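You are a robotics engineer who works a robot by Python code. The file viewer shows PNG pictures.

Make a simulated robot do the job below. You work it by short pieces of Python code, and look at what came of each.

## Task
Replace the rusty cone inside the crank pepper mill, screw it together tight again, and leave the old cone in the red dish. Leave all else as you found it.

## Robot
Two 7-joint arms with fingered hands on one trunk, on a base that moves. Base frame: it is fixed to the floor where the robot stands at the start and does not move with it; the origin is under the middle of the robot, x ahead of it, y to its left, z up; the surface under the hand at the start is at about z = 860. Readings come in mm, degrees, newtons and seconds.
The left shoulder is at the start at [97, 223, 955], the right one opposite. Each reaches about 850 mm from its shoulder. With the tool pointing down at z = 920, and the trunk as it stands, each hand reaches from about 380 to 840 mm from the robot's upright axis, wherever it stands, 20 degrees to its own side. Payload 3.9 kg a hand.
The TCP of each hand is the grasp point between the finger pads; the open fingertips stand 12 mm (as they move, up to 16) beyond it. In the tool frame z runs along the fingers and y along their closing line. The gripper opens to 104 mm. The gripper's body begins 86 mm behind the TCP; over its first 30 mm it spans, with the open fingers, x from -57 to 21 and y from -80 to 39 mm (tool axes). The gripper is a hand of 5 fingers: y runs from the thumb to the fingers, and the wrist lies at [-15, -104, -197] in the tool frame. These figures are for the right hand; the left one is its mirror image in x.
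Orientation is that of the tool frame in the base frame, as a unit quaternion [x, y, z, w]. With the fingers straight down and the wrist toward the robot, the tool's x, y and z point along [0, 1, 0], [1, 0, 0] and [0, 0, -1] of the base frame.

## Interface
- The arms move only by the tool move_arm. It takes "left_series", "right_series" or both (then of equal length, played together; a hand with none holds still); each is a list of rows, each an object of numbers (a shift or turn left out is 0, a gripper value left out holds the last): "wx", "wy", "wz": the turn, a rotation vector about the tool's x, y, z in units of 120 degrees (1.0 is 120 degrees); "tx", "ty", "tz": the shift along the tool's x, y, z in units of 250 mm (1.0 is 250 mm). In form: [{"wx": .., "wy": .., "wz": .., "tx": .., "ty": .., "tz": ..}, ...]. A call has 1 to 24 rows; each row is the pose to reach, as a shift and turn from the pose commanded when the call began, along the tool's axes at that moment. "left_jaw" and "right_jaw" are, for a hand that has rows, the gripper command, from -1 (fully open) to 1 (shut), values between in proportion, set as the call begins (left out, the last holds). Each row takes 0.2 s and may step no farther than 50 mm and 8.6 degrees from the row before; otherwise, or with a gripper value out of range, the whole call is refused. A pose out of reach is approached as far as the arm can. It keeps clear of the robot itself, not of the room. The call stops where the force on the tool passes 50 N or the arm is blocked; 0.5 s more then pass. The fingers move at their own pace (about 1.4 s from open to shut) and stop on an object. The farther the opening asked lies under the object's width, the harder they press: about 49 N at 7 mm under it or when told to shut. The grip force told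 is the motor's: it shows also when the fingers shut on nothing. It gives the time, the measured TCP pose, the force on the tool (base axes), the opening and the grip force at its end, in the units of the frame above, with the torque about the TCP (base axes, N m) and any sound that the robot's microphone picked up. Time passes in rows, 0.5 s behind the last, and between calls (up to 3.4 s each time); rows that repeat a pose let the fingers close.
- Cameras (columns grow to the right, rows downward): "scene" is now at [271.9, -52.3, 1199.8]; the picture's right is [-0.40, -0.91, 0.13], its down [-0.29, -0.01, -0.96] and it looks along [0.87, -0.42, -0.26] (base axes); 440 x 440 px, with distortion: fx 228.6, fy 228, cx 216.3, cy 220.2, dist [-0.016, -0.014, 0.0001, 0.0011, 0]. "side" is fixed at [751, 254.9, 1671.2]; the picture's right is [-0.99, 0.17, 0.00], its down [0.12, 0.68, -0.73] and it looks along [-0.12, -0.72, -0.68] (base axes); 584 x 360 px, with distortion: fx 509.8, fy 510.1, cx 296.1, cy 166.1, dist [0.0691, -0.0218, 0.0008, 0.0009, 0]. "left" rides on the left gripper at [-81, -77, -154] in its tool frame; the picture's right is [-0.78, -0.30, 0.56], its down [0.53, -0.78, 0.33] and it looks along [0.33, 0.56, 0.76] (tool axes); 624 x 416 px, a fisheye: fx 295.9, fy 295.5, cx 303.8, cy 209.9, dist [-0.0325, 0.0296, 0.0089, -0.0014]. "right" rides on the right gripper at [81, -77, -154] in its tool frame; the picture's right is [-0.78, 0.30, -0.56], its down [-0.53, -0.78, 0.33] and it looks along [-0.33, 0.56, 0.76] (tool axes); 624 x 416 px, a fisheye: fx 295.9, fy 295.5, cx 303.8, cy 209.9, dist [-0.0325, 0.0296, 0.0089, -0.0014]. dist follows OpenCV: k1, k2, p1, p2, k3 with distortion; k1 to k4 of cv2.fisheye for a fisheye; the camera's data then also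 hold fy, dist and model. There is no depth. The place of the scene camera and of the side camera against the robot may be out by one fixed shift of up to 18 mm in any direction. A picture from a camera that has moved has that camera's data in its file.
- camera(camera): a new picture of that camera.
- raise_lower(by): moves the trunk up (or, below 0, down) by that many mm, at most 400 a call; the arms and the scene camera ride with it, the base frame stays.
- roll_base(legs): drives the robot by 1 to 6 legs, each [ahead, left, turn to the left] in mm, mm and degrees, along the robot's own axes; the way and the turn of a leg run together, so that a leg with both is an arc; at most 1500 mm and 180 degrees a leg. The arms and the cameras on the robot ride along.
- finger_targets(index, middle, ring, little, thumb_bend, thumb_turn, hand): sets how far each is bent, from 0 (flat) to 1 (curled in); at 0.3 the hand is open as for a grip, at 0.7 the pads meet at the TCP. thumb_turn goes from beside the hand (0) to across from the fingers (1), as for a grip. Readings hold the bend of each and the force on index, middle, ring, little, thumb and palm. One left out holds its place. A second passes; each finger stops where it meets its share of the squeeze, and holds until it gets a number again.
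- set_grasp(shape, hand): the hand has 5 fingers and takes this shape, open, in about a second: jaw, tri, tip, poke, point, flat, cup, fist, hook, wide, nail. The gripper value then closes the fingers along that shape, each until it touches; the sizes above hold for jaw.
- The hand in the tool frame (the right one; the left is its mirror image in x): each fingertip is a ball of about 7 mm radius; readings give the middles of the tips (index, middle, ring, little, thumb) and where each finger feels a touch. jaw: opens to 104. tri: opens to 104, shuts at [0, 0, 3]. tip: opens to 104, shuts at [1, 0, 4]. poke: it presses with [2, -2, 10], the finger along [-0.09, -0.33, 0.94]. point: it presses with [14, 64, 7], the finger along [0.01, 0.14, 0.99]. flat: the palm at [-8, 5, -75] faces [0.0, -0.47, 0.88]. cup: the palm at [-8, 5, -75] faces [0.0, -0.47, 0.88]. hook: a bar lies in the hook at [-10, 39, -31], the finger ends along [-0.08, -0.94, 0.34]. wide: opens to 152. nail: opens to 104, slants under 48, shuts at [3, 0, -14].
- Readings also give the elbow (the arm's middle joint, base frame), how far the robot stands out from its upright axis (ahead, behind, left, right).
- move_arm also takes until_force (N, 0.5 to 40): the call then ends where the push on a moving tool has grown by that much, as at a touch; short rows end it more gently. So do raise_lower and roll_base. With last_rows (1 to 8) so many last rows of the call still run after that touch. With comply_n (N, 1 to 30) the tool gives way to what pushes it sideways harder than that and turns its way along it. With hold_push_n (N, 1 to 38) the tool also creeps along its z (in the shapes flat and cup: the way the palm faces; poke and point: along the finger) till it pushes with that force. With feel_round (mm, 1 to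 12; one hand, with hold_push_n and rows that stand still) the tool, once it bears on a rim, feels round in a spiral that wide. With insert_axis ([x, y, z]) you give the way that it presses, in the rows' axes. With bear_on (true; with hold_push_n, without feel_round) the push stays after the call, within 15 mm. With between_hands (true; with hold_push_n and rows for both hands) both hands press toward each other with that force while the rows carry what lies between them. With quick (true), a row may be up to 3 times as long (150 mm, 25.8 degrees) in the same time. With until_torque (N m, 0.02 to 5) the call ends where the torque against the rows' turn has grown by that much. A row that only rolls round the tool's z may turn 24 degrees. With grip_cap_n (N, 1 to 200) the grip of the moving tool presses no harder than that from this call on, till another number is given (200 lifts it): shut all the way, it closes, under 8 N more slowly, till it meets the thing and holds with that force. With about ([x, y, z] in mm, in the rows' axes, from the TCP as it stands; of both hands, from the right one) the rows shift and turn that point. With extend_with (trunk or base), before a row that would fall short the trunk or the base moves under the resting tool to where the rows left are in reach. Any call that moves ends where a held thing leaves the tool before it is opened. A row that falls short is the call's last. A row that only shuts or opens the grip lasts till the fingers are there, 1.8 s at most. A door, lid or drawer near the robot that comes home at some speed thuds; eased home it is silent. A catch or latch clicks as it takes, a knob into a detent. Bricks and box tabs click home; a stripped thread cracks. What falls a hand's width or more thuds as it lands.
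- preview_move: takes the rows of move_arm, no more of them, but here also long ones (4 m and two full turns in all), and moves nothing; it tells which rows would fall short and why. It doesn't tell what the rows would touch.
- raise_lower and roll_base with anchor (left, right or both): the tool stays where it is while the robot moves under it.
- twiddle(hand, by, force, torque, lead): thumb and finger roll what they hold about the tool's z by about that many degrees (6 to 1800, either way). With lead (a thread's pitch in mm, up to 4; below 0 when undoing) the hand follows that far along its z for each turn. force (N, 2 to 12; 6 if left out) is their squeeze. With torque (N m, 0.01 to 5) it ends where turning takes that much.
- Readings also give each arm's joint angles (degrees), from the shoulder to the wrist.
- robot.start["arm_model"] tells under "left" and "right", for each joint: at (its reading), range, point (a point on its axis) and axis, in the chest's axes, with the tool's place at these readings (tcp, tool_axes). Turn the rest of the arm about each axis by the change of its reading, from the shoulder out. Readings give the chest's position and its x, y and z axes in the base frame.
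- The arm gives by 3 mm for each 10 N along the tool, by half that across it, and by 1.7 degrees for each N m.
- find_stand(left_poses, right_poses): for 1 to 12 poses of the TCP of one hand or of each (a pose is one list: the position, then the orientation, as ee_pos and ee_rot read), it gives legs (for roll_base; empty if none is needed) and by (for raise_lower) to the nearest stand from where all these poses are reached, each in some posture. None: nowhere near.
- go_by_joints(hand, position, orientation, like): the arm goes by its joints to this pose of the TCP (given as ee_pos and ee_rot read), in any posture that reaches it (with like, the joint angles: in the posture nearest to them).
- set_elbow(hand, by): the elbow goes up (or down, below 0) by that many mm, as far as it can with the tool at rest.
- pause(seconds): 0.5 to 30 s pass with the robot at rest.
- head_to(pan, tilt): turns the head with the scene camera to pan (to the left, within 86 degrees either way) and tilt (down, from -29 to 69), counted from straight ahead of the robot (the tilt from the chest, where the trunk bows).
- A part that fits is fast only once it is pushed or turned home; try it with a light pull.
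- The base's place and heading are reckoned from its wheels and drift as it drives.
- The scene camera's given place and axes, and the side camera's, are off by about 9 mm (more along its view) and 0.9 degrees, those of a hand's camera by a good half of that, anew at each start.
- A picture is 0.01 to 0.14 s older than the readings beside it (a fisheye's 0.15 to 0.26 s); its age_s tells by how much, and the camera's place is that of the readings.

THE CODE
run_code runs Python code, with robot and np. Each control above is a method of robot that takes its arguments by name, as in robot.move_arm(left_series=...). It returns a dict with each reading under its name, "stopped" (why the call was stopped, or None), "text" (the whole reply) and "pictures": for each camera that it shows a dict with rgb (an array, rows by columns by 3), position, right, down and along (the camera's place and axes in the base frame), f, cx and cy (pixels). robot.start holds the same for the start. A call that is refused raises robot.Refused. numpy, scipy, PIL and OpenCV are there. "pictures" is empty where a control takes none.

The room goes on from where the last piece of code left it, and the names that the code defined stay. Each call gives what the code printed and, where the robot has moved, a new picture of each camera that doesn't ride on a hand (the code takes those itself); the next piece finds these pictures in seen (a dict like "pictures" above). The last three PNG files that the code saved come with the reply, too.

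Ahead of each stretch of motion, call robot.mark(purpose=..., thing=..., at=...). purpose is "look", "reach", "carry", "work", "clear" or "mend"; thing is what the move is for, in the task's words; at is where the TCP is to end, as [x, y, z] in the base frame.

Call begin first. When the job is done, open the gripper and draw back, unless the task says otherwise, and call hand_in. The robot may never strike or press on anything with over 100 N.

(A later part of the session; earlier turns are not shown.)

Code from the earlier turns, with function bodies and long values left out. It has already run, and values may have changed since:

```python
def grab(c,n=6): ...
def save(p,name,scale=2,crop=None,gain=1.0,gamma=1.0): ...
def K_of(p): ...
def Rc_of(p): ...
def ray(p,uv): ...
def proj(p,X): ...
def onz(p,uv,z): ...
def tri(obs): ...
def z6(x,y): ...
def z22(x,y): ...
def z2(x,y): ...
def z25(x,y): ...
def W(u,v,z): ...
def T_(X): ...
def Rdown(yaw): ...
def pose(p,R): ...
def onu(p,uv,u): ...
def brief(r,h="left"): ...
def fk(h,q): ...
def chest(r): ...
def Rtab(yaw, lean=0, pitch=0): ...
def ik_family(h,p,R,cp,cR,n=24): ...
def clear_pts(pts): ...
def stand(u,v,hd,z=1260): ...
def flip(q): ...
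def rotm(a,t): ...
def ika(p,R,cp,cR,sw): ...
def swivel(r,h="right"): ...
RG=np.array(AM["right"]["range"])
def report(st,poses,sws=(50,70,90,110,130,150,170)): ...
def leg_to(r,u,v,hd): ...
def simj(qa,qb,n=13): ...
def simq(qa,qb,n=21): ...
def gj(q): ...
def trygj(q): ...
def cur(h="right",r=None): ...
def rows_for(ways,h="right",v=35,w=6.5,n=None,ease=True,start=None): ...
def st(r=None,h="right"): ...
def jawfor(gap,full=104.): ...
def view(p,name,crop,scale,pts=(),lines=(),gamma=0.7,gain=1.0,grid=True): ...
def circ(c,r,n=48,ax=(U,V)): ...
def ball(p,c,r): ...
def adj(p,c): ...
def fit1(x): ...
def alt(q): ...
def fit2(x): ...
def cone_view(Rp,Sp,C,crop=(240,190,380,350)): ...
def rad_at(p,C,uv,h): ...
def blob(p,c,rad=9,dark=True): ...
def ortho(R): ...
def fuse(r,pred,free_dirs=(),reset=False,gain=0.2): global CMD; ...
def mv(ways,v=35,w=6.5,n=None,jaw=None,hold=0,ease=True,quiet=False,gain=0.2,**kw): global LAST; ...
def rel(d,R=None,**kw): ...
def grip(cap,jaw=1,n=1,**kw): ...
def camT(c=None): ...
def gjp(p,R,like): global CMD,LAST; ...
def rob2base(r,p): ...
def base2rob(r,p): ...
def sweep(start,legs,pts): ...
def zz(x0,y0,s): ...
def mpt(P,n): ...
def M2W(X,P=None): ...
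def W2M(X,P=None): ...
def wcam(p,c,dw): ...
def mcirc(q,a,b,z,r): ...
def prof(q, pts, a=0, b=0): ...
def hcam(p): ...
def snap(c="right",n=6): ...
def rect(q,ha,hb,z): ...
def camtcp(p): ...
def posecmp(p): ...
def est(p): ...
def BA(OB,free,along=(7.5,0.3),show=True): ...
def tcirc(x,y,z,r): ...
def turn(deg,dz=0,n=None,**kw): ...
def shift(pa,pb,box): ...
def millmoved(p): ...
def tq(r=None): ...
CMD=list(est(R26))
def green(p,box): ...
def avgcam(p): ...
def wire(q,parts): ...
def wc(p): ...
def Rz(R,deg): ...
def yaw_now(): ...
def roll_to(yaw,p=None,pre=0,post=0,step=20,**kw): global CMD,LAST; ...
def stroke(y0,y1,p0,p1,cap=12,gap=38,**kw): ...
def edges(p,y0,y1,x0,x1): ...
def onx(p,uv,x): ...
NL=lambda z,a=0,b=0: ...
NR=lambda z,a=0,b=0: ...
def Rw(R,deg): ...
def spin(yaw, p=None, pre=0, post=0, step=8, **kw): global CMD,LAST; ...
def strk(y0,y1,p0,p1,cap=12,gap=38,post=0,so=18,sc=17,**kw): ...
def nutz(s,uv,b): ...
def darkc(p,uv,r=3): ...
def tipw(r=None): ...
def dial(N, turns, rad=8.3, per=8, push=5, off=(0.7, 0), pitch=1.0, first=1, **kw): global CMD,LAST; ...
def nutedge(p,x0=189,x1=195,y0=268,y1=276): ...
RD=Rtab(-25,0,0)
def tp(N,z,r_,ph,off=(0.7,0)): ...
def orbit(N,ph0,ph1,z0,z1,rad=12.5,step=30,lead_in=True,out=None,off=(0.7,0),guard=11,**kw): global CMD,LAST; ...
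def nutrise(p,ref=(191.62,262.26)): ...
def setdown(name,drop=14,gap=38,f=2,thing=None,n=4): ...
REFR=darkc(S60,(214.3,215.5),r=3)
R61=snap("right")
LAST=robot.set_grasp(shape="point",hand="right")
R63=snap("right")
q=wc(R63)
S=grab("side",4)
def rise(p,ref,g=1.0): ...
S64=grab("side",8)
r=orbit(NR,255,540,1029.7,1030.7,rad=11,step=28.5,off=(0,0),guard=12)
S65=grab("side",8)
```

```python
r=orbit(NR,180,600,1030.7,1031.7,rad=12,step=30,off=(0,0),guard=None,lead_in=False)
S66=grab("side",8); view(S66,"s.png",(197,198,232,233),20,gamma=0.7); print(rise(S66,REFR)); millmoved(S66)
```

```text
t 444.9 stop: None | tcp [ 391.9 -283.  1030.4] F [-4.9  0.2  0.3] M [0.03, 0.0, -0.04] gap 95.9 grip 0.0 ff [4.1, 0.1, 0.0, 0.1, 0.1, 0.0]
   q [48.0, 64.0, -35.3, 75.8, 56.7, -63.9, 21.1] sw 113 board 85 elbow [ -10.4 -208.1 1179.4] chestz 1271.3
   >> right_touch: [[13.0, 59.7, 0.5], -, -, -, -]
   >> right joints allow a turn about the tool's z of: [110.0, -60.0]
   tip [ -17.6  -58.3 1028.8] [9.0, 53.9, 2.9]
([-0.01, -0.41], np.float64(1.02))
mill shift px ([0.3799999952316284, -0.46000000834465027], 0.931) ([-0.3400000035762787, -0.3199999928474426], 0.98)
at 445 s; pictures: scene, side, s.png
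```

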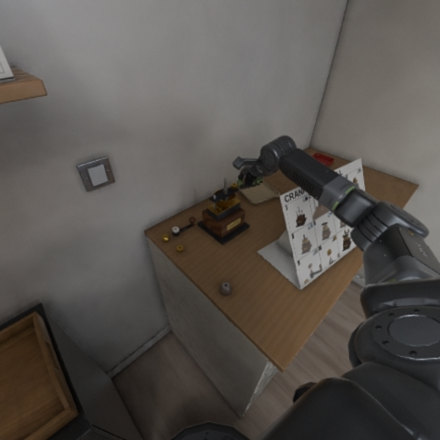

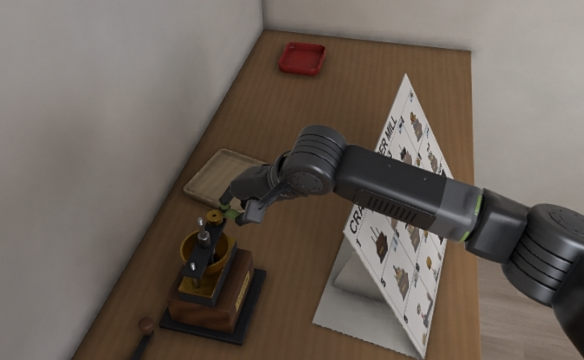

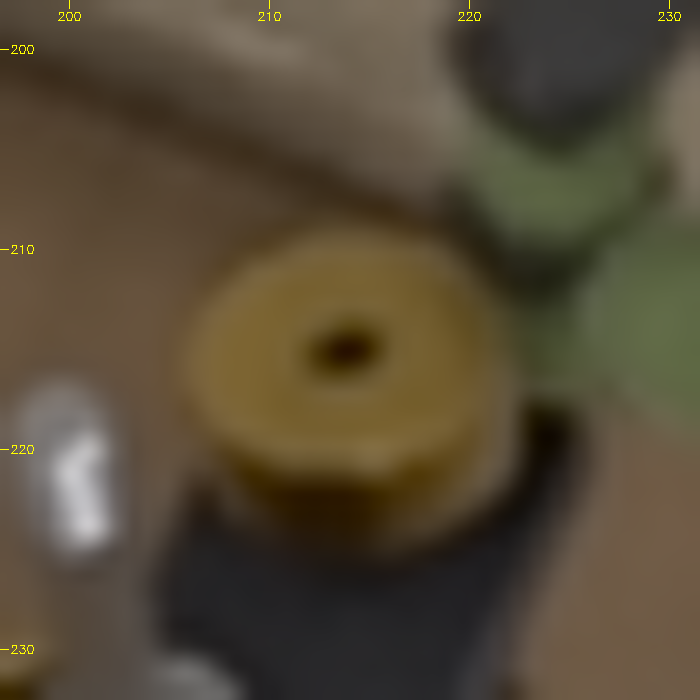

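```python
robot.mark(purpose="reach",thing="right thumb nut of the pepper mill",at=NR(1035.5).tolist())
r=mv([(tp(NR,1032,27,210,(0,0)),None),(tp(NR,1062,27,200,(0,0)),None)],n=4,ease=False,gain=0,quiet=True)
LAST=robot.set_grasp(shape="tri",hand="right")
r=mv([(NR(1062,-22,-2),Rtab(-38,-2)),(NR(1060,0,0),Rtab(-52,-4)),(NR(1052,0,0),None)],n=8,hold=1,jaw=jawfor(38),gain=0)
R67=snap("right"); q=wc(R67); print(W2M(est(R67)[0]))
view(R67,"a.png",(200,190,400,350),6,lines=[mcirc(q,0,-47.8,1035.8,r_) for r_ in (3,12.7)]+wire(q,["bridge"])+[mcirc(q,0,0,1041,9),mcirc(q,0,0,1081,3.5)],gamma=0.6)
```

```text
t 449.5 stop: None | tcp [ 463.  -283.9 1052.1] F [0.2 1.  0.7] M [-0.03, 0.0, 0.03] gap 37.9 grip 0.0 ff [0.0, 0.0, 0.0, 0.1, 0.0, 0.1]
   q [66.0, 45.4, -42.8, 56.3, 31.1, -77.9, 43.6] sw 124 board 96 elbow [  96.6 -153.1 1188.7] chestz 1274.4
   >> right joints allow a turn about the tool's z of: [40.0, -60.0]
[  -0.1  -44.9 1051.5]
at 449 s; pictures: scene, side, a.png
```

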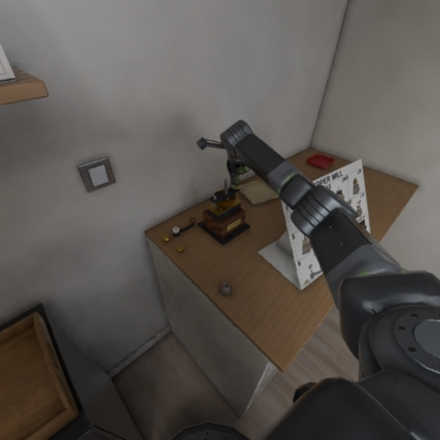

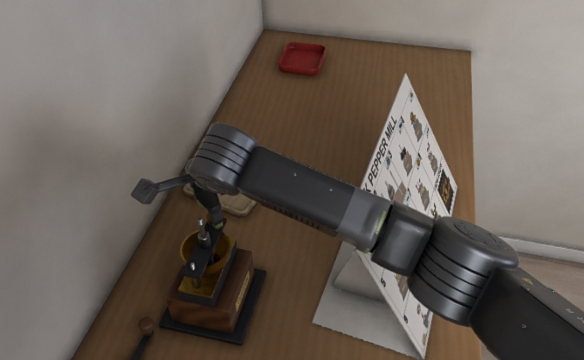

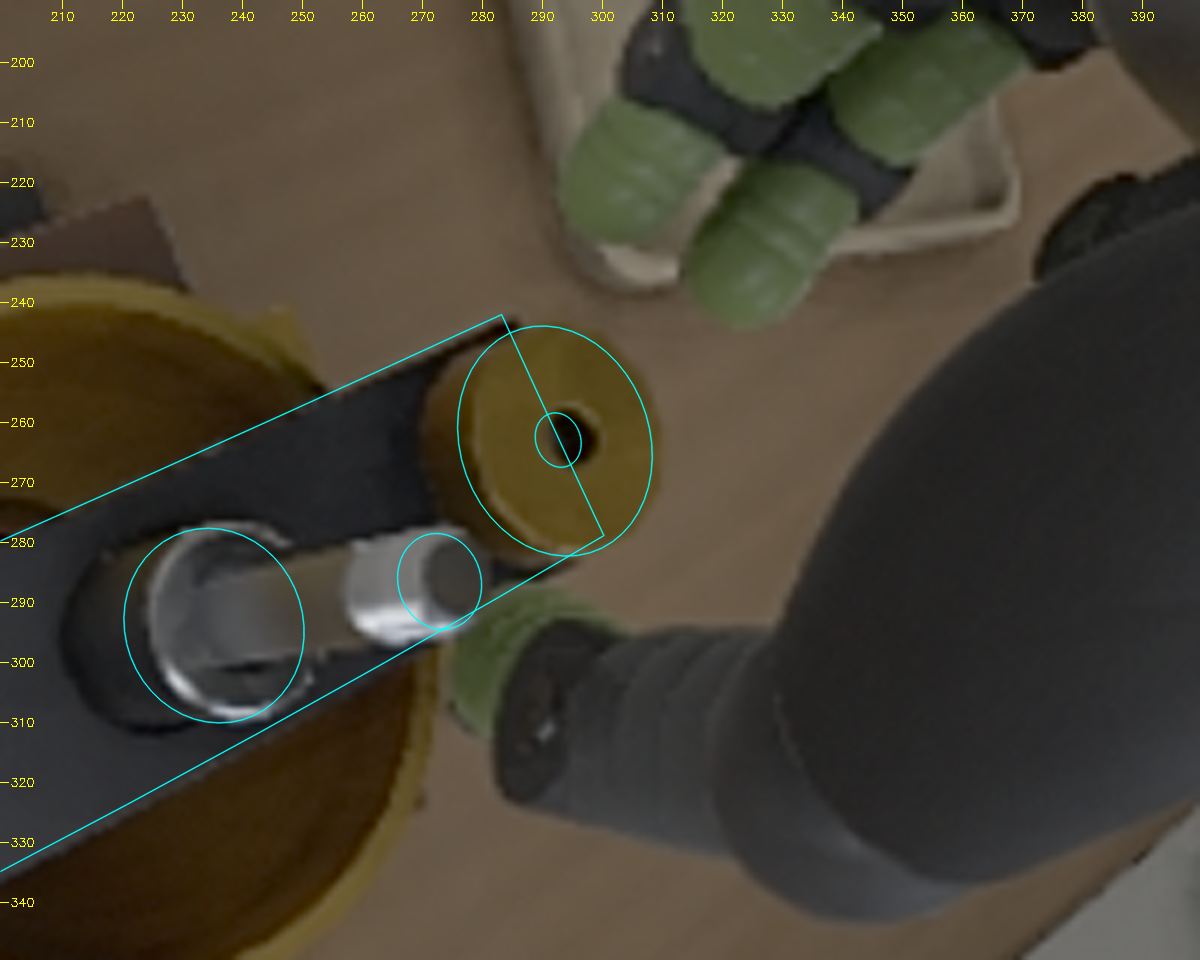

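```python
r=mv([(NR(1035.6,0,-1.5),Rtab(-56,-4))],n=3,hold=1,gain=0,ease=False); print(W2M(cur()[0]))
assert r["stopped"] is None and np.linalg.norm(r["right_ft_force"])<2.5
robot.mark(purpose="work",thing="right thumb nut of the pepper mill",at=NR(1038).tolist())
r=spin(8,NR(1035.8,0,-0.8),pre=3,step=13,right_jaw=1.,grip_cap_n=13); st(); NRT=64
zn=1035.8
for i in range(5):
    r=strk(-56,8,NR(zn,0,-0.8),NR(zn+0.2,0,-0.8),cap=13,gap=36,so=21.4,sc=16); zn+=0.18; NRT+=64
    if r["stopped"] or "out of reach" in r["text"]: print(r["text"]); break
st()
S68=grab("side",8); view(S68,"s.png",(190,185,240,235),14,gamma=0.7); millmoved(S68)
R68=snap("right"); q=wc(R68)
view(R68,"a.png",(220,190,380,330),6,lines=[mcirc(q,0,-47.8,1036.8,r_) for r_ in (3,12.7)]+wire(q,["bridge"]),gamma=0.6)
```

```text
t 450.3 stop: None | tcp [ 462.9 -283.8 1035.8] F [-0.5  0.3  0.1] M [-0.02, -0.02, 0.01] gap 37.9 grip 0.0 ff [0.0, 0.0, 0.0, 0.1, 0.1, 0.0]
   q [65.1, 44.0, -43.2, 54.4, 28.6, -77.5, 47.8] sw 123 board 89 elbow [ 102.6 -145.7 1184.6] chestz 1274.4
   >> right joints allow a turn about the tool's z of: [40.0, -70.0]
[   0.6  -45.6 1035.8]
t 453.4 stop: None | tcp [ 462.2 -284.5 1037.2] F [-2.7  0.9  0.2] M [0.02, 0.06, -0.03] gap 18.9 grip 13.3 ff [4.2, 6.1, 0.1, 0.1, 12.0, 0.0]
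   q [65.5, 47.6, -34.4, 41.3, 69.6, -65.7, -37.0] sw 130 board 82 elbow [  84.9 -166.4 1195.5] chestz 1274.4
   >> right_touch: [[5.2, 8.9, 3.2], [-8.7, 10.9, 4.5], -, -, [0.3, -12.4, 2.4]]
   >> right joints allow a turn about the tool's z of: [110.0, -10.0]
t 458.2 [   1.9  -46.7 1036.1] 0.0 [  -0.7  -45.3 1037.4]   Mz -0.02 F [-3.9, 3.5, -0.2] gap 19.1 grip 13.2 [4.3, 5.9] 13.3 tips x [8.9, -8.6, 2.2] None []
t 463.5 [   1.3  -46.  1036.3] 0.1 [   0.2  -44.4 1034.4]   Mz -0.05 F [-4.2, 2.1, -0.4] gap 18.2 grip 13.0 [3.8, 6.0] 13.3 tips x [9.9, -8.8, 1.9] None []
t 469.3 [   2.2  -45.4 1036. ] 0.1 [  -0.5  -44.8 1037. ]   Mz -0.03 F [-5.4, 1.7, -1.3] gap 18.7 grip 13.1 [4.3, 5.4] 13.5 tips x [8.6, -9.7, 1.1] None []
t 474.9 [   0.7  -45.8 1036.4] 0.1 [   0.6  -44.2 1036.4]   Mz -0.05 F [-3.3, 0.1, -0.3] gap 17.1 grip 12.9 [5.0, 6.0] 13.1 tips x [8.9, -8.6, 1.1] None []
t 479.9 [   1.8  -46.1 1037.5] 0.1 [  -2.3  -46.5 1037.8]   Mz -0.04 F [-4.7, 2.1, -0.7] gap 18.5 grip 12.9 [3.9, 6.2] 13.2 tips x [8.5, -8.8, 0.8] None []
t 479.9 stop: None | tcp [ 460.  -284.7 1037.8] F [-4.7  2.1 -0.7] M [0.03, 0.01, -0.04] gap 18.5 grip 12.9 ff [3.9, 6.2, 0.0, 0.0, 13.2, 0.0]
   q [61.8, 39.4, -6.9, 41.0, 47.2, -74.1, -42.3] sw 156 board 67 elbow [ 107.4 -136.1 1168.5] chestz 1270.0
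   >> right_touch: [[5.6, 8.7, 2.7], [-7.0, 11.4, 3.1], -, -, [0.0, -11.7, 2.6]]
   >> right joints allow a turn about the tool's z of: [110.0, -10.0]
mill shift px ([0.38999998569488525, -0.4300000071525574], 0.932) ([-0.18000000715255737, -0.3499999940395355], 0.983)
at 480 s; pictures: scene, side, s.png, a.png
```

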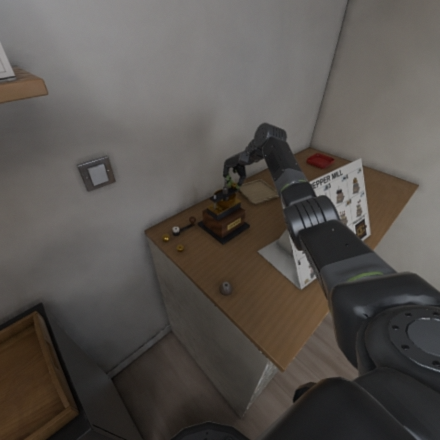

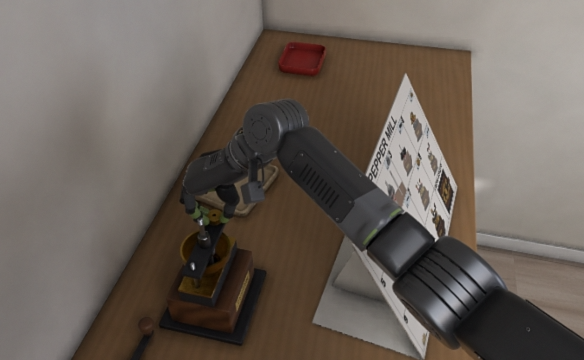

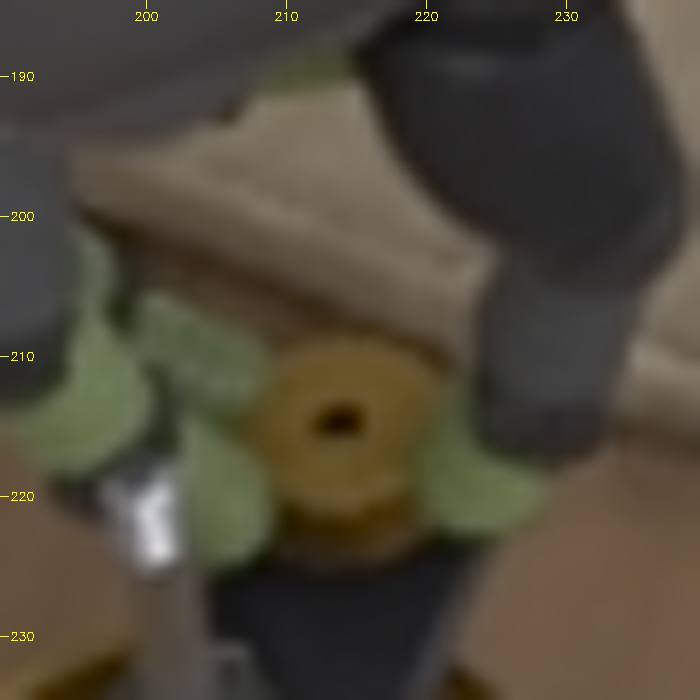

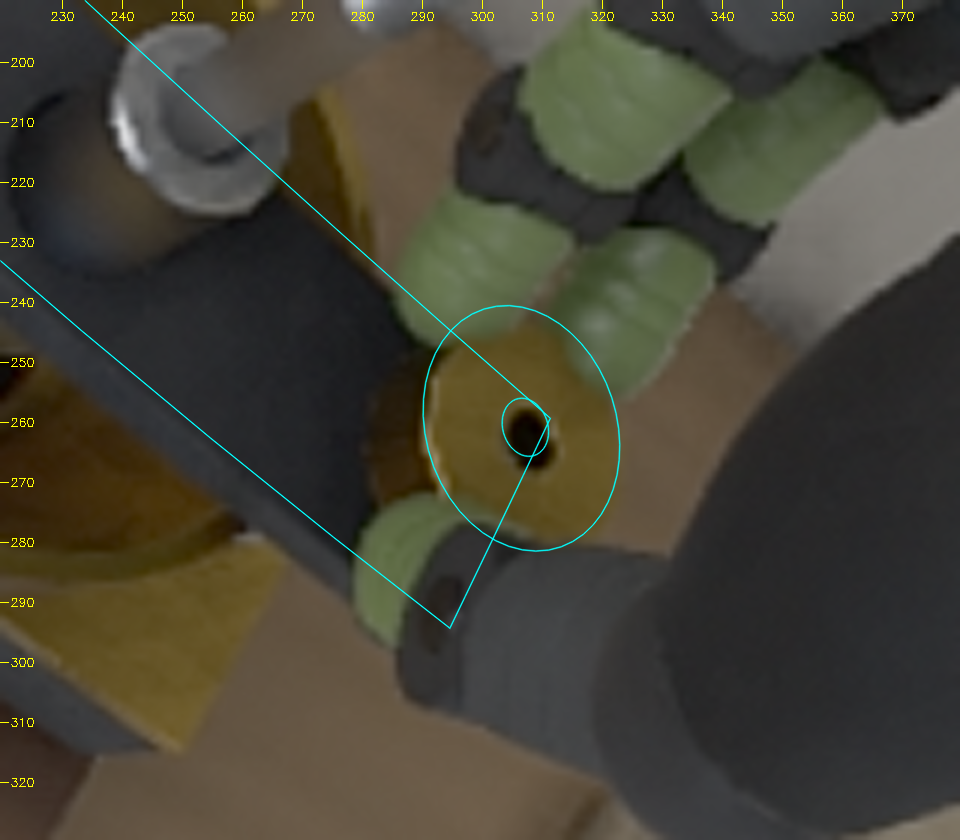

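```python
print(rise(S68,REFR,0.8))
CMD[0]=CMD[0]+(M2W([1.6,2.6,0])-M2W([0,0,0]))
r=spin(-25,NR(zn,-0.5,-0.5),pre=2,step=17,right_jaw=jawfor(37)); st()
LAST=robot.set_elbow(hand="right",by=35); st()
print(W2M(cur()[0]),W2M(CMD[0]))
```

```text
([-0.11, -0.72], np.float64(1.77))
t 482.6 stop: None | tcp [ 460.2 -285.5 1037.3] F [0.9 0.1 0. ] M [0.02, 0.01, 0.04] gap 36.2 grip 0.1 ff [0.0, 0.1, 0.1, 0.0, 0.0, 0.0]
   q [54.4, 38.4, -8.8, 56.9, 26.7, -74.1, 1.6] sw 151 board 62 elbow [  95.9 -127.  1136.3] chestz 1270.6
   >> right joints allow a turn about the tool's z of: [70.0, -40.0]
t 483.8 stop: None | tcp [ 460.1 -285.3 1036.9] F [ 1.3  0.1 -1.3] M [0.0, -0.03, 0.02] gap 36.2 grip 0.0 ff [0.0, 0.1, 0.1, 0.1, 0.0, 0.0]
   q [58.8, 47.2, -30.1, 56.9, 41.8, -68.5, 10.2] sw 131 board 72 elbow [  75.7 -163.7 1166.8] chestz 1270.2
[  -2.2  -47.1 1036.9] [  -0.5  -48.3 1036.7]
at 484 s; pictures: scene, side
```

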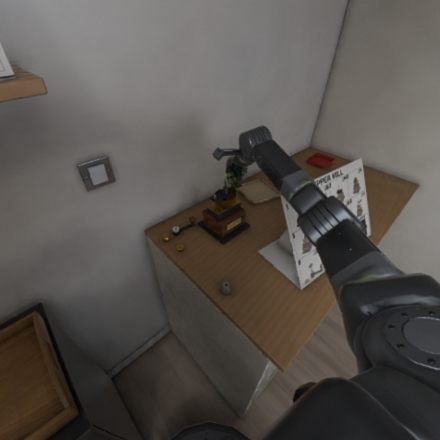

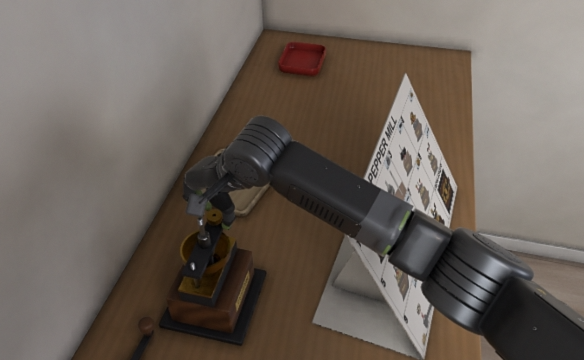

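```python
LAST=robot.set_elbow(hand="right",by=40); st()
def bclear():
    cp,cR=chest(LAST); return clear_pts(cp+fk("right",LAST["right_joint angles"])[2]@cR.T)
def strk(y0,y1,p0,p1,cap=12,gap=38,post=0,so=18,sc=17,**kw):
    global CMD
    r=spin(y0,p0,pre=2,step=so,post=0,right_jaw=jawfor(gap)); assert r["stopped"] is None and "out of reach" not in r["text"],r["text"]
    a=W2M(cur()[0]); fo=r["right_finger forces"]; b0=bclear()
    e=cur()[0]-CMD[0]; e[2]=0; CMD[0]=CMD[0]+0.2*e
    r=spin(y1,p1,pre=3,step=sc,post=post,right_jaw=1.,grip_cap_n=cap,**kw); print("t",r["time"],a,max(fo),W2M(cur()[0]),"sw %.0f brd %.0f %.0f"%(swivel(r),b0,bclear()),end=""); tq(); return r
for i in range(8):
    r=strk(-57,1,NR(zn,-0.5,-0.5),NR(zn+0.2,-0.5,-0.5),cap=13,gap=36,so=19.4,sc=14.6); zn+=0.16; NRT+=58
    if r["stopped"] or "out of reach" in r["text"]: print(r["text"]); break
    if swivel(r)>137 or bclear()<72: break
st()
S69=grab("side",8); view(S69,"s.png",(190,185,240,235),14,gamma=0.7); millmoved(S69); print(NRT,zn)
try: print(rise(S69,REFR,1.2))
except Exception as e: print(e)
```

```text
t 485.0 stop: None | tcp [ 459.9 -285.8 1036.8] F [ 0.5 -0.2  0.2] M [0.0, 0.03, 0.01] gap 36.2 grip 0.1 ff [0.0, 0.0, 0.1, 0.0, 0.0, 0.0]
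   q [67.5, 53.6, -53.3, 56.9, 55.1, -61.6, 16.9] sw 112 board 86 elbow [  65.1 -177.4 1200.1] chestz 1270.4
t 489.1 [  -2.4  -47.2 1036.8] 0.1 [  -1.6  -47.4 1036.9] sw 117 brd 95 86   Mz -0.07 F [-1.0, 0.6, 0.7] gap 18.7 grip 12.8 [7.0, 5.0] 11.7 tips x [9.2, -9.3, 0.3] None []
t 494.5 [  -1.7  -47.5 1037.2] 0.1 [  -0.6  -49.1 1036.4] sw 123 brd 90 81   Mz -0.02 F [-2.7, 2.1, -1.1] gap 18.8 grip 12.6 [6.6, 5.2] 13.2 tips x [9.0, -7.8, -0.1] None []
t 499.6 [   0.8  -48.5 1039.3] 0.1 [  -1.7  -48.9 1036.6] sw 130 brd 89 79   Mz -0.03 F [-2.1, 0.3, 0.1] gap 19.0 grip 13.0 [5.8, 5.6] 12.9 tips x [8.6, -9.0, 1.3] None []
t 504.5 [  -0.9  -49.4 1038.6] 0.0 [  -1.1  -49.9 1038.1] sw 133 brd 87 76   Mz 0.0 F [-2.8, -0.4, 1.6] gap 19.3 grip 12.6 [5.5, 7.3] 12.9 tips x [7.7, -9.1, 2.4] None []
t 509.4 [  -1.1  -47.5 1036.6] 0.1 [  -1.5  -47.3 1036.5] sw 132 brd 87 77   Mz -0.02 F [-0.1, -0.7, -0.8] gap 17.8 grip 9.2 [5.3, 7.3] 12.2 tips x [8.7, -8.6, 0.0] None []
t 514.3 [   0.3  -48.1 1039.4] 0.1 [  -0.3  -48.8 1037.1] sw 135 brd 85 74   Mz -0.02 F [-2.3, -0.8, 1.8] gap 18.2 grip 12.7 [4.4, 6.6] 12.6 tips x [9.2, -8.9, 0.5] None []
t 519.5 [  -0.3  -48.8 1038.9] 0.1 [  -2.1  -47.8 1038.7] sw 134 brd 85 75   Mz -0.01 F [0.1, -2.1, 3.0] gap 17.4 grip 11.1 [5.7, 6.9] 12.1 tips x [9.0, -8.3, -0.3] None []
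t 524.6 [   0.1  -48.3 1037.5] 0.0 [  -0.4  -49.5 1036.7] sw 133 brd 86 76   Mz -0.01 F [1.9, -1.4, -1.6] gap 19.3 grip 11.7 [5.2, 6.2] 8.6 tips x [8.6, -7.7, 0.7] None []
t 524.6 stop: None | tcp [ 462.  -287.7 1036.7] F [ 1.9 -1.4 -1.6] M [0.0, -0.01, -0.01] gap 19.3 grip 11.7 ff [5.2, 6.2, 0.1, 0.0, 8.6, 0.0]
   q [61.8, 47.5, -28.5, 46.6, 61.5, -66.3, -27.3] sw 133 board 76 elbow [  79.5 -164.4 1182.2] chestz 1272.8
   >> right_touch: [[7.2, 12.0, 4.2], [-6.0, 11.9, 4.4], -, -, [-1.3, -12.0, 2.6]]
   >> right joints allow a turn about the tool's z of: [100.0, -20.0]
mill shift px ([0.36000001430511475, -0.4300000071525574], 0.932) ([-0.30000001192092896, -0.3700000047683716], 0.982)
848 1037.980000000001
([-0.29, -1.19], np.float64(2.92))
at 525 s; pictures: scene, side, s.png
```

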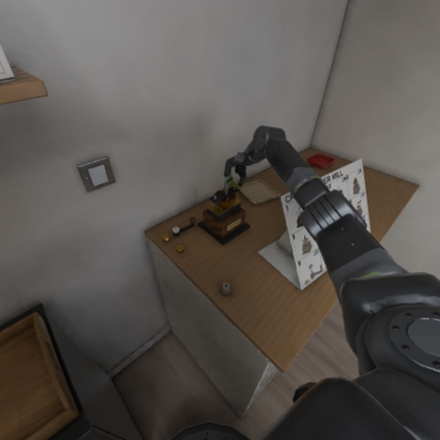

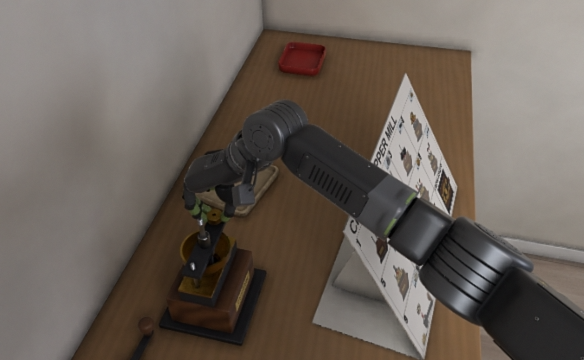

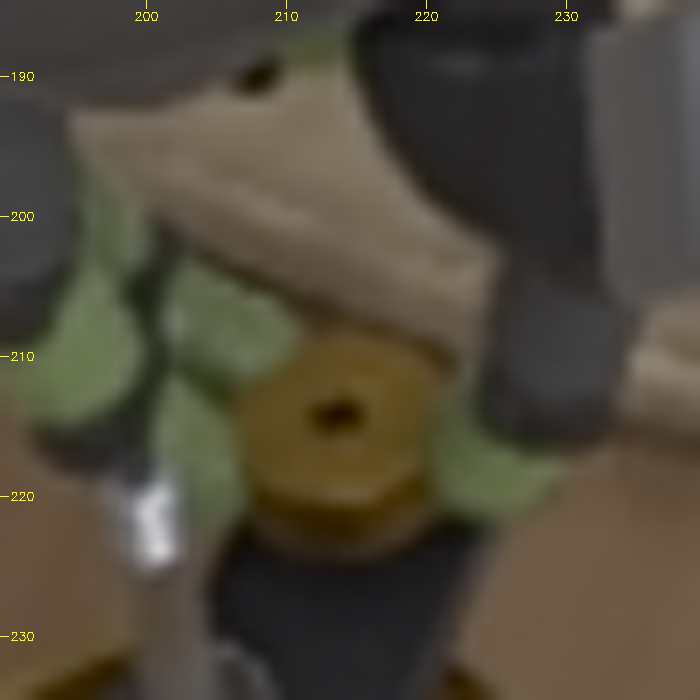

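```python
zn=1037.6
for i in range(11):
    pull=3.4 if i>=6 else 0.2
    r=strk(-57,0,NR(zn,-0.5,-0.5),NR(zn+pull,-0.5,-0.5),cap=13,gap=36,so=19.1,sc=14.3,post=2 if i>=6 else 0); zn+=0.15; NRT+=57
    if r["stopped"] or "out of reach" in r["text"]: print(r["text"]); break
    if swivel(r)>139 or bclear()<70: break
    if i>=6 and r["right_ft_force"][2]>-1.5: break
st()
S70=grab("side",8); view(S70,"s.png",(190,185,240,235),14,gamma=0.7); millmoved(S70); print(NRT,zn)
try: print(rise(S70,REFR,2))
except Exception as e: print(e)
```

```text
t 529.7 [  -1.3  -47.8 1038.6] 0.1 [   0.1  -47.5 1039.3] sw 133 brd 85 78   Mz -0.02 F [-0.8, 0.8, -0.2] gap 19.1 grip 12.9 [6.5, 5.5] 12.1 tips x [9.3, -8.7, -0.2] None []
t 534.9 [   0.5  -48.4 1037.7] 0.1 [   0.8  -48.4 1037.7] sw 132 brd 86 77   Mz -0.02 F [1.9, -1.1, 0.5] gap 17.0 grip 12.8 [8.4, 5.4] 11.7 tips x [9.0, -10.2, 1.1] None []
t 539.9 [  -1.9  -48.3 1039.2] 0.1 [   0.4  -48.6 1038.3] sw 133 brd 86 76   Mz -0.02 F [1.7, -0.1, 0.2] gap 20.1 grip 13.1 [5.8, 6.3] 10.3 tips x [9.3, -9.0, 0.7] None []
t 545.1 [  -0.2  -49.3 1040.3] 0.1 [   0.   -48.3 1040.3] sw 132 brd 87 78   Mz -0.04 F [-0.6, 0.5, 0.3] gap 17.9 grip 13.7 [7.0, 5.6] 12.1 tips x [8.4, -7.8, 0.3] None []
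t 550.3 [   2.1  -47.2 1039.7] 0.1 [  -0.5  -47.6 1038.6] sw 131 brd 88 79   Mz -0.04 F [-1.5, 0.8, -0.1] gap 19.5 grip 11.4 [4.9, 6.9] 12.5 tips x [8.8, -9.4, 2.1] None []
t 555.3 [  -0.5  -47.6 1038.5] 0.1 [  -0.2  -50.2 1039.4] sw 130 brd 88 78   Mz -0.02 F [0.0, -0.3, 0.4] gap 16.5 grip 13.1 [5.5, 7.4] 11.9 tips x [8.8, -8.7, 0.9] None []
t 560.8 [  -0.5  -49.7 1037.6] 0.1 [  -1.4  -49.1 1040.9] sw 130 brd 87 81   Mz 0.0 F [-0.7, 0.2, -1.7] gap 17.8 grip 13.2 [5.9, 5.3] 12.4 tips x [9.3, -9.4, -0.4] None []
t 566.9 [  -1.1  -47.9 1037.9] 0.0 [  -1.1  -48.1 1042.2] sw 129 brd 88 82   Mz 0.02 F [-0.6, -0.9, -0.4] gap 15.9 grip 8.7 [5.0, 4.1] 8.5 tips x [9.8, -9.0, -0.2] None []
t 566.9 stop: None | tcp [ 461.2 -286.3 1042.2] F [-0.6 -0.9 -0.4] M [0.0, -0.02, 0.02] gap 15.9 grip 8.7 ff [5.0, 4.1, 0.1, 0.0, 8.5, 0.0]
   q [63.4, 49.2, -33.8, 47.6, 64.1, -65.1, -24.2] sw 129 board 82 elbow [  75.4 -170.9 1188. ] chestz 1271.0
   >> right_touch: [[6.5, 11.0, 3.9], [-6.3, 11.7, 2.9], -, -, [0.1, -12.6, 3.1]]
   >> right joints allow a turn about the tool's z of: [100.0, -20.0]
mill shift px ([0.38999998569488525, -0.4399999976158142], 0.93) ([-0.36000001430511475, -0.3400000035762787], 0.977)
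1304 1038.8000000000006
([-0.06, -2.25], np.float64(5.53))
at 567 s; pictures: scene, side, s.png
```

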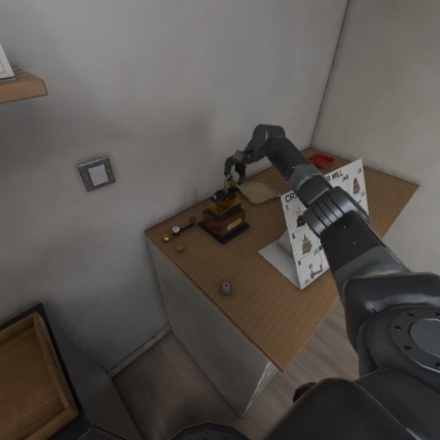

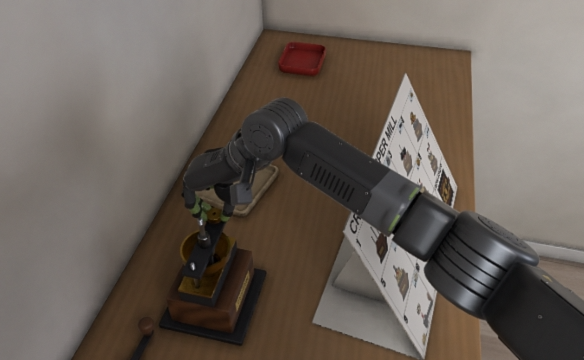

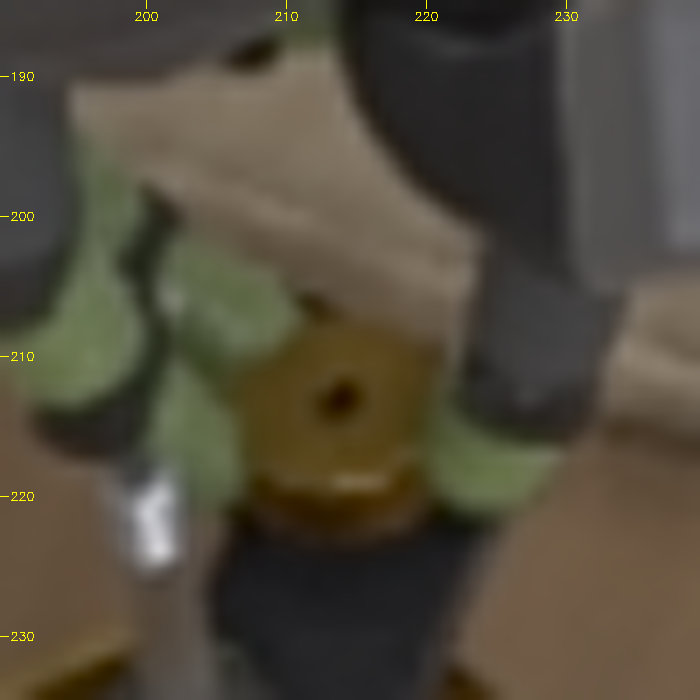

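```python
robot.mark(purpose="carry",thing="right thumb nut of the pepper mill",at=W(470,-100,875).tolist())
r=rel([0,0,12],n=3,ease=False,until_force=5)
assert r["stopped"] is None
R71=snap("right")
view(R71,"b.png",(220,190,380,330),6,gamma=0.6)
r=mv([(NR(1095,-3,0),Rtab(-4,-4)),(M2W([-3,-25,1112]),None),(W(463,-175,1108),None),(W(470,-104,1030),Rtab(-1,-4)),(W(470,-100,930),Rtab(0,-4)),(W(470,-100,885),None)],v=38,gain=0.3)
h,fr=setdown("nutR",drop=15,thing="right thumb nut of the pepper mill")
view(fr or h,"a.png",(140,120,420,340),4,gamma=0.6)
```

```text
t 568.0 stop: None | tcp [ 461.5 -285.9 1053.8] F [-0.5  0.3 -0.3] M [0.01, 0.0, -0.02] gap 15.9 grip 8.9 ff [5.1, 4.0, 0.1, 0.0, 8.5, 0.0]
   q [64.8, 49.1, -33.9, 47.6, 63.6, -66.4, -23.9] sw 129 board 89 elbow [  76.8 -167.8 1193.1] chestz 1271.0
   >> right_touch: [[6.7, 11.0, 4.1], [-5.6, 11.7, 2.6], -, -, [0.1, -12.2, 3.3]]
   >> right joints allow a turn about the tool's z of: [100.0, -20.0]
t 571.6 stop: None | tcp [ 470.6 -101.1  888. ] F [ 0.7  0.9 -0.5] M [0.01, 0.0, -0.01] gap 16.8 grip 9.5 ff [5.3, 4.0, 0.1, 0.0, 8.7, 0.1]
   q [44.3, 42.3, -44.0, 70.9, 45.5, -51.8, 10.8] sw 118 board 99 elbow [  58.3 -135.2 1100.8] chestz 1271.2
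   >> right_touch: [[6.8, 10.5, 4.1], [-7.5, 12.3, 3.1], -, -, [0.1, -12.5, 2.6]]
   >> right joints allow a turn about the tool's z of: [110.0, -60.0]
t 573.1 stop: stopped in row 4 (right hand): the force on the tool changed by as much as was asked; the commanded pose now lies on the row's line, as far along as the tool got | tcp [ 470.7 -101.3  877.1] F [ 0.1 -0.7  0. ] M [-0.03, -0.01, 0.01] gap 16.5 grip 10.8 ff [6.5, 4.6, 0.1, 0.0, 9.7, 0.1]
   q [43.6, 41.5, -44.1, 69.5, 45.1, -50.3, 10.4] sw 118 board 100 elbow [  64.2 -133.2 1094.7] chestz 1271.2
   >> right_touch: [[6.0, 11.2, 4.4], [-7.5, 11.2, 1.9], -, -, [0.8, -12.0, 3.3]]
   >> right joints allow a turn about the tool's z of: [110.0, -60.0]
   >> stopped in row 4 (right hand): the force on the tool changed by as much as was asked; the commanded pose now lies on the row's line, as far along as the tool got
t 574.8 stop: None | tcp [ 471.2 -101.   876. ] F [-0.2  0.2  0.2] M [0.01, -0.05, 0.02] gap 36.7 grip 0.0 ff [0.0, 0.1, 0.0, 0.0, 0.1, 0.0]
   q [43.5, 41.5, -44.1, 69.5, 45.1, -50.2, 10.4] sw 118 board 100 elbow [  64.2 -133.2 1094.7] chestz 1271.2
   >> right joints allow a turn about the tool's z of: [110.0, -60.0]
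   tips [9.0, 26.5, 3.5] [0.3, -27.1, 2.3]
at 575 s; pictures: scene, side, b.png, a.png
```

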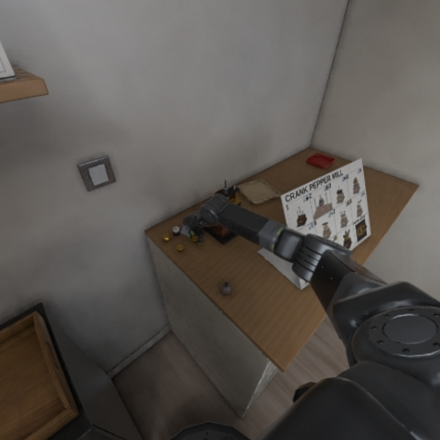

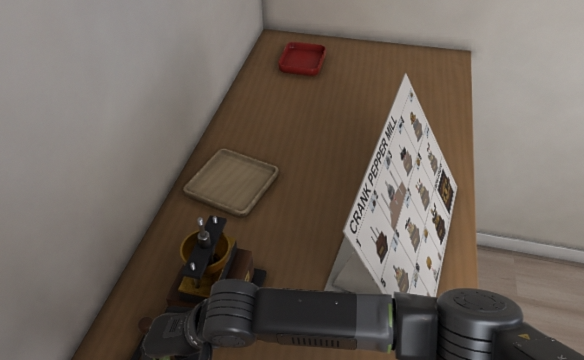

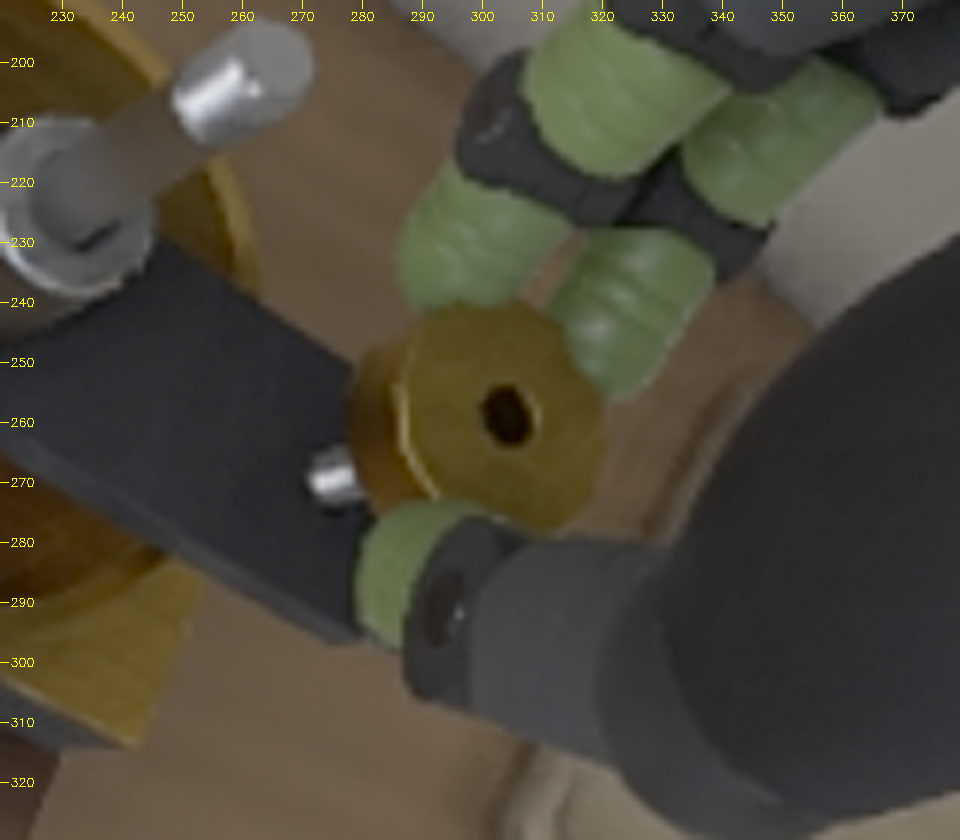

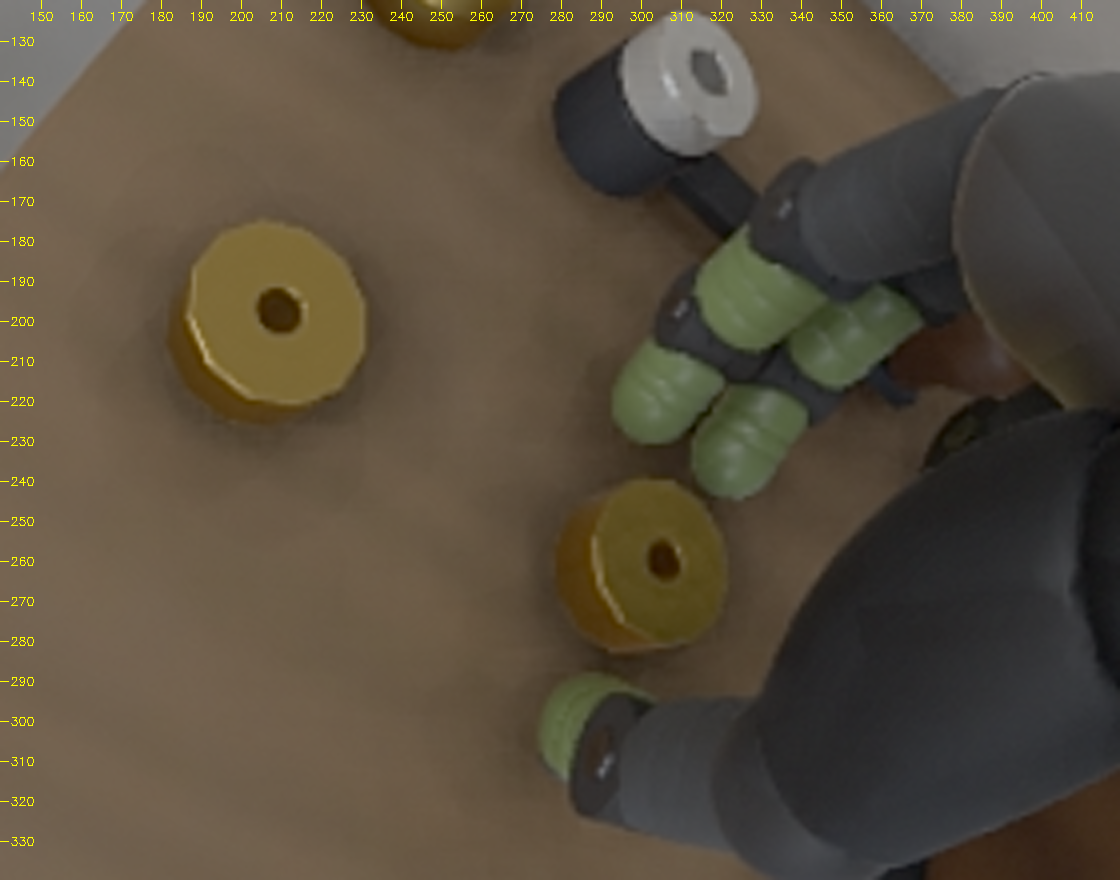

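```python
cp,cR=chest(LAST)
def rep(nm,p,R):
    s=""
    for sw in (70,85,100,115,130):
        o=ika(p,R,cp,cR,sw)
        if o is None: s="far"; d=0; break
        q,pts,d=o; q=flip(q); m=np.minimum(q-RG[:,0],RG[:,1]-q); s+=" | %3d/%3d(j%d) q2 %.0f"%(clear_pts(pts),m.min(),m.argmin()+1,q[1])
    print("%-12s"%nm,int(d),s)
rep("bridge",M2W([0,0,1020]),Rtab(0.7)); rep("bridge-6",M2W([0,0,1020]),Rtab(0.7,-6)); rep("bridge up",M2W([0,0,1100]),Rtab(0.7))
rep("sleeve",M2W([0,0,1036]),Rtab(-45)); rep("sleeve up",M2W([0,0,1170]),Rtab(-45))
for y,l in ((-45,0),(-45,15),(-60,20),(-90,20),(-90,30)):
    rep("hop %d %d"%(y,l),M2W([0,0,1006]),Rtab(y,l)); rep("   up",M2W([0,0,1135]),Rtab(y,l)); rep("   tab",W(408,-78,900),Rtab(y,l))
for l in (35,45,55):
    rep("ring %d"%l,M2W([0,0,957]),Rtab(-89.3,l)); rep("   up",M2W([0,0,1110]),Rtab(-89.3,l)); rep("   tab",W(340,-100,875),Rtab(-89.3,l))
view(R61,"a.png",(100,180,330,380),5,lines=[mcirc(wc(R61),0,0,1009.5,r_) for r_ in (36,39)],gamma=0.6)
```

```text
bridge       579  | 108/ 31(j3) q2 55 |  96/ 51(j4) q2 57 |  84/ 51(j4) q2 56 |  71/ 51(j4) q2 52 |  59/ 47(j6) q2 47
bridge-6     567  | 109/ 30(j3) q2 56 |  96/ 53(j3) q2 57 |  84/ 57(j4) q2 56 |  70/ 54(j6) q2 53 |  59/ 47(j6) q2 47
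bridge up    577  | 174/ 24(j3) q2 54 | 162/ 46(j3) q2 57 | 147/ 52(j4) q2 57 | 131/ 47(j6) q2 54 | 116/ 40(j6) q2 49
sleeve       551  | 135/ 28(j3) q2 52 | 120/ 51(j3) q2 54 | 104/ 46(j6) q2 53 |  90/ 40(j6) q2 50 |  83/ 35(j6) q2 44
sleeve up    558  | 239/ 21(j3) q2 49 | 221/ 43(j3) q2 52 | 199/ 36(j6) q2 53 | 176/ 29(j6) q2 50 | 156/ 24(j6) q2 45
hop -45 0    554  | 113/ 31(j3) q2 52 |  98/ 53(j3) q2 54 |  84/ 48(j6) q2 53 |  75/ 43(j6) q2 49 |  72/ 38(j6) q2 43
   up        553  | 212/ 23(j3) q2 50 | 194/ 45(j3) q2 53 | 174/ 38(j6) q2 53 | 153/ 32(j6) q2 50 | 136/ 26(j6) q2 45
   tab       473  | 137/ 31(j3) q2 48 | 130/ 44(j6) q2 50 | 130/ 38(j6) q2 49 | 136/ 33(j6) q2 44 | 151/ 30(j6) q2 36
hop -45 15   544  |  87/ 29(j3) q2 58 |  75/ 55(j3) q2 60 |  63/ 60(j6) q2 59 |  51/ 53(j6) q2 54 |  45/ 47(j6) q2 47
   up        541  | 196/ 17(j3) q2 57 | 183/ 42(j3) q2 61 | 167/ 49(j6) q2 61 | 147/ 42(j6) q2 57 | 129/ 35(j6) q2 51
   tab       455  | 122/ 31(j3) q2 56 | 119/ 49(j4) q2 58 | 120/ 49(j4) q2 55 | 127/ 47(j6) q2 49 | 139/ 43(j6) q2 40
hop -60 20   531  |  86/ 29(j3) q2 59 |  74/ 56(j3) q2 61 |  63/ 56(j6) q2 59 |  54/ 50(j6) q2 54 |  52/ 45(j6) q2 46
   up        526  | 190/ 17(j3) q2 57 | 180/ 43(j3) q2 61 | 163/ 45(j6) q2 61 | 143/ 38(j6) q2 57 | 125/ 32(j6) q2 51
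   tab       449  | 132/ 31(j3) q2 54 | 128/ 47(j4) q2 56 | 130/ 45(j6) q2 54 | 137/ 41(j6) q2 47 | 151/ 38(j6) q2 39
hop -90 20   540  | 118/ 31(j3) q2 50 | 103/ 41(j6) q2 52 |  90/ 35(j6) q2 51 |  85/ 31(j6) q2 47 |  90/ 28(j6) q2 40
   up        535  | 209/ 24(j3) q2 50 | 189/ 32(j6) q2 53 | 166/ 26(j6) q2 52 | 145/ 20(j6) q2 49 | 131/ 16(j6) q2 43
   tab       474  | 151/ 16(j7) q2 42 | 142/ 25(j7) q2 45 | 141/ 23(j6) q2 44 | 148/ 19(j6) q2 40 | 165/ 17(j6) q2 33
hop -90 30   517  | 101/ 30(j3) q2 55 |  88/ 42(j7) q2 57 |  80/ 41(j6) q2 55 |  78/ 37(j6) q2 50 |  85/ 34(j6) q2 43
   up        507  | 190/ 21(j3) q2 55 | 176/ 39(j6) q2 58 | 156/ 32(j6) q2 58 | 136/ 26(j6) q2 54 | 122/ 21(j6) q2 46
   tab       455  | 149/  5(j7) q2 45 | 142/ 15(j7) q2 48 | 143/ 26(j7) q2 47 | 152/ 25(j6) q2 42 | 169/ 24(j6) q2 35
ring 35      520  |  71/ 25(j7) q2 55 |  67/ 34(j7) q2 57 |  69/ 44(j7) q2 54 |  75/ 46(j6) q2 49 |  85/ 44(j6) q2 41
   up        494  | 161/ 21(j3) q2 58 | 149/ 43(j7) q2 61 | 132/ 37(j6) q2 60 | 117/ 31(j6) q2 55 | 107/ 28(j6) q2 47
   tab       409  | 149/ -3(j7) q2 56 | 150/  8(j7) q2 58 | 156/ 21(j7) q2 55 | 166/ 31(j6) q2 48 | 182/ 32(j6) q2 38
ring 45      507  |  67/ 10(j7) q2 58 |  66/ 21(j7) q2 59 |  68/ 33(j7) q2 56 |  73/ 44(j7) q2 50 |  83/ 53(j6) q2 42
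   up        473  | 136/ 19(j3) q2 62 | 130/ 32(j7) q2 65 | 118/ 42(j7) q2 64 | 106/ 39(j6) q2 58 | 101/ 35(j6) q2 49
   tab       406  | 151/ -3(j7) q2 57 | 154/  0(j7) q2 59 | 162/ 12(j7) q2 55 | 174/ 24(j7) q2 48 | 189/ 36(j4) q2 38
ring 55      503  |  65/ -5(j7) q2 60 |  65/  7(j7) q2 60 |  67/ 20(j7) q2 56 |  74/ 32(j7) q2 50 |  84/ 45(j7) q2 41
   up        459  | 114/  8(j7) q2 65 | 109/ 20(j7) q2 68 | 101/ 32(j7) q2 66 |  95/ 43(j7) q2 59 |  93/ 44(j6) q2 49
   tab       411  | 151/  6(j7) q2 57 | 156/ -6(j7) q2 59 | 166/  2(j7) q2 55 | 179/ 14(j7) q2 47 | 193/ 26(j7) q2 36
at 575 s; pictures: a.png
```

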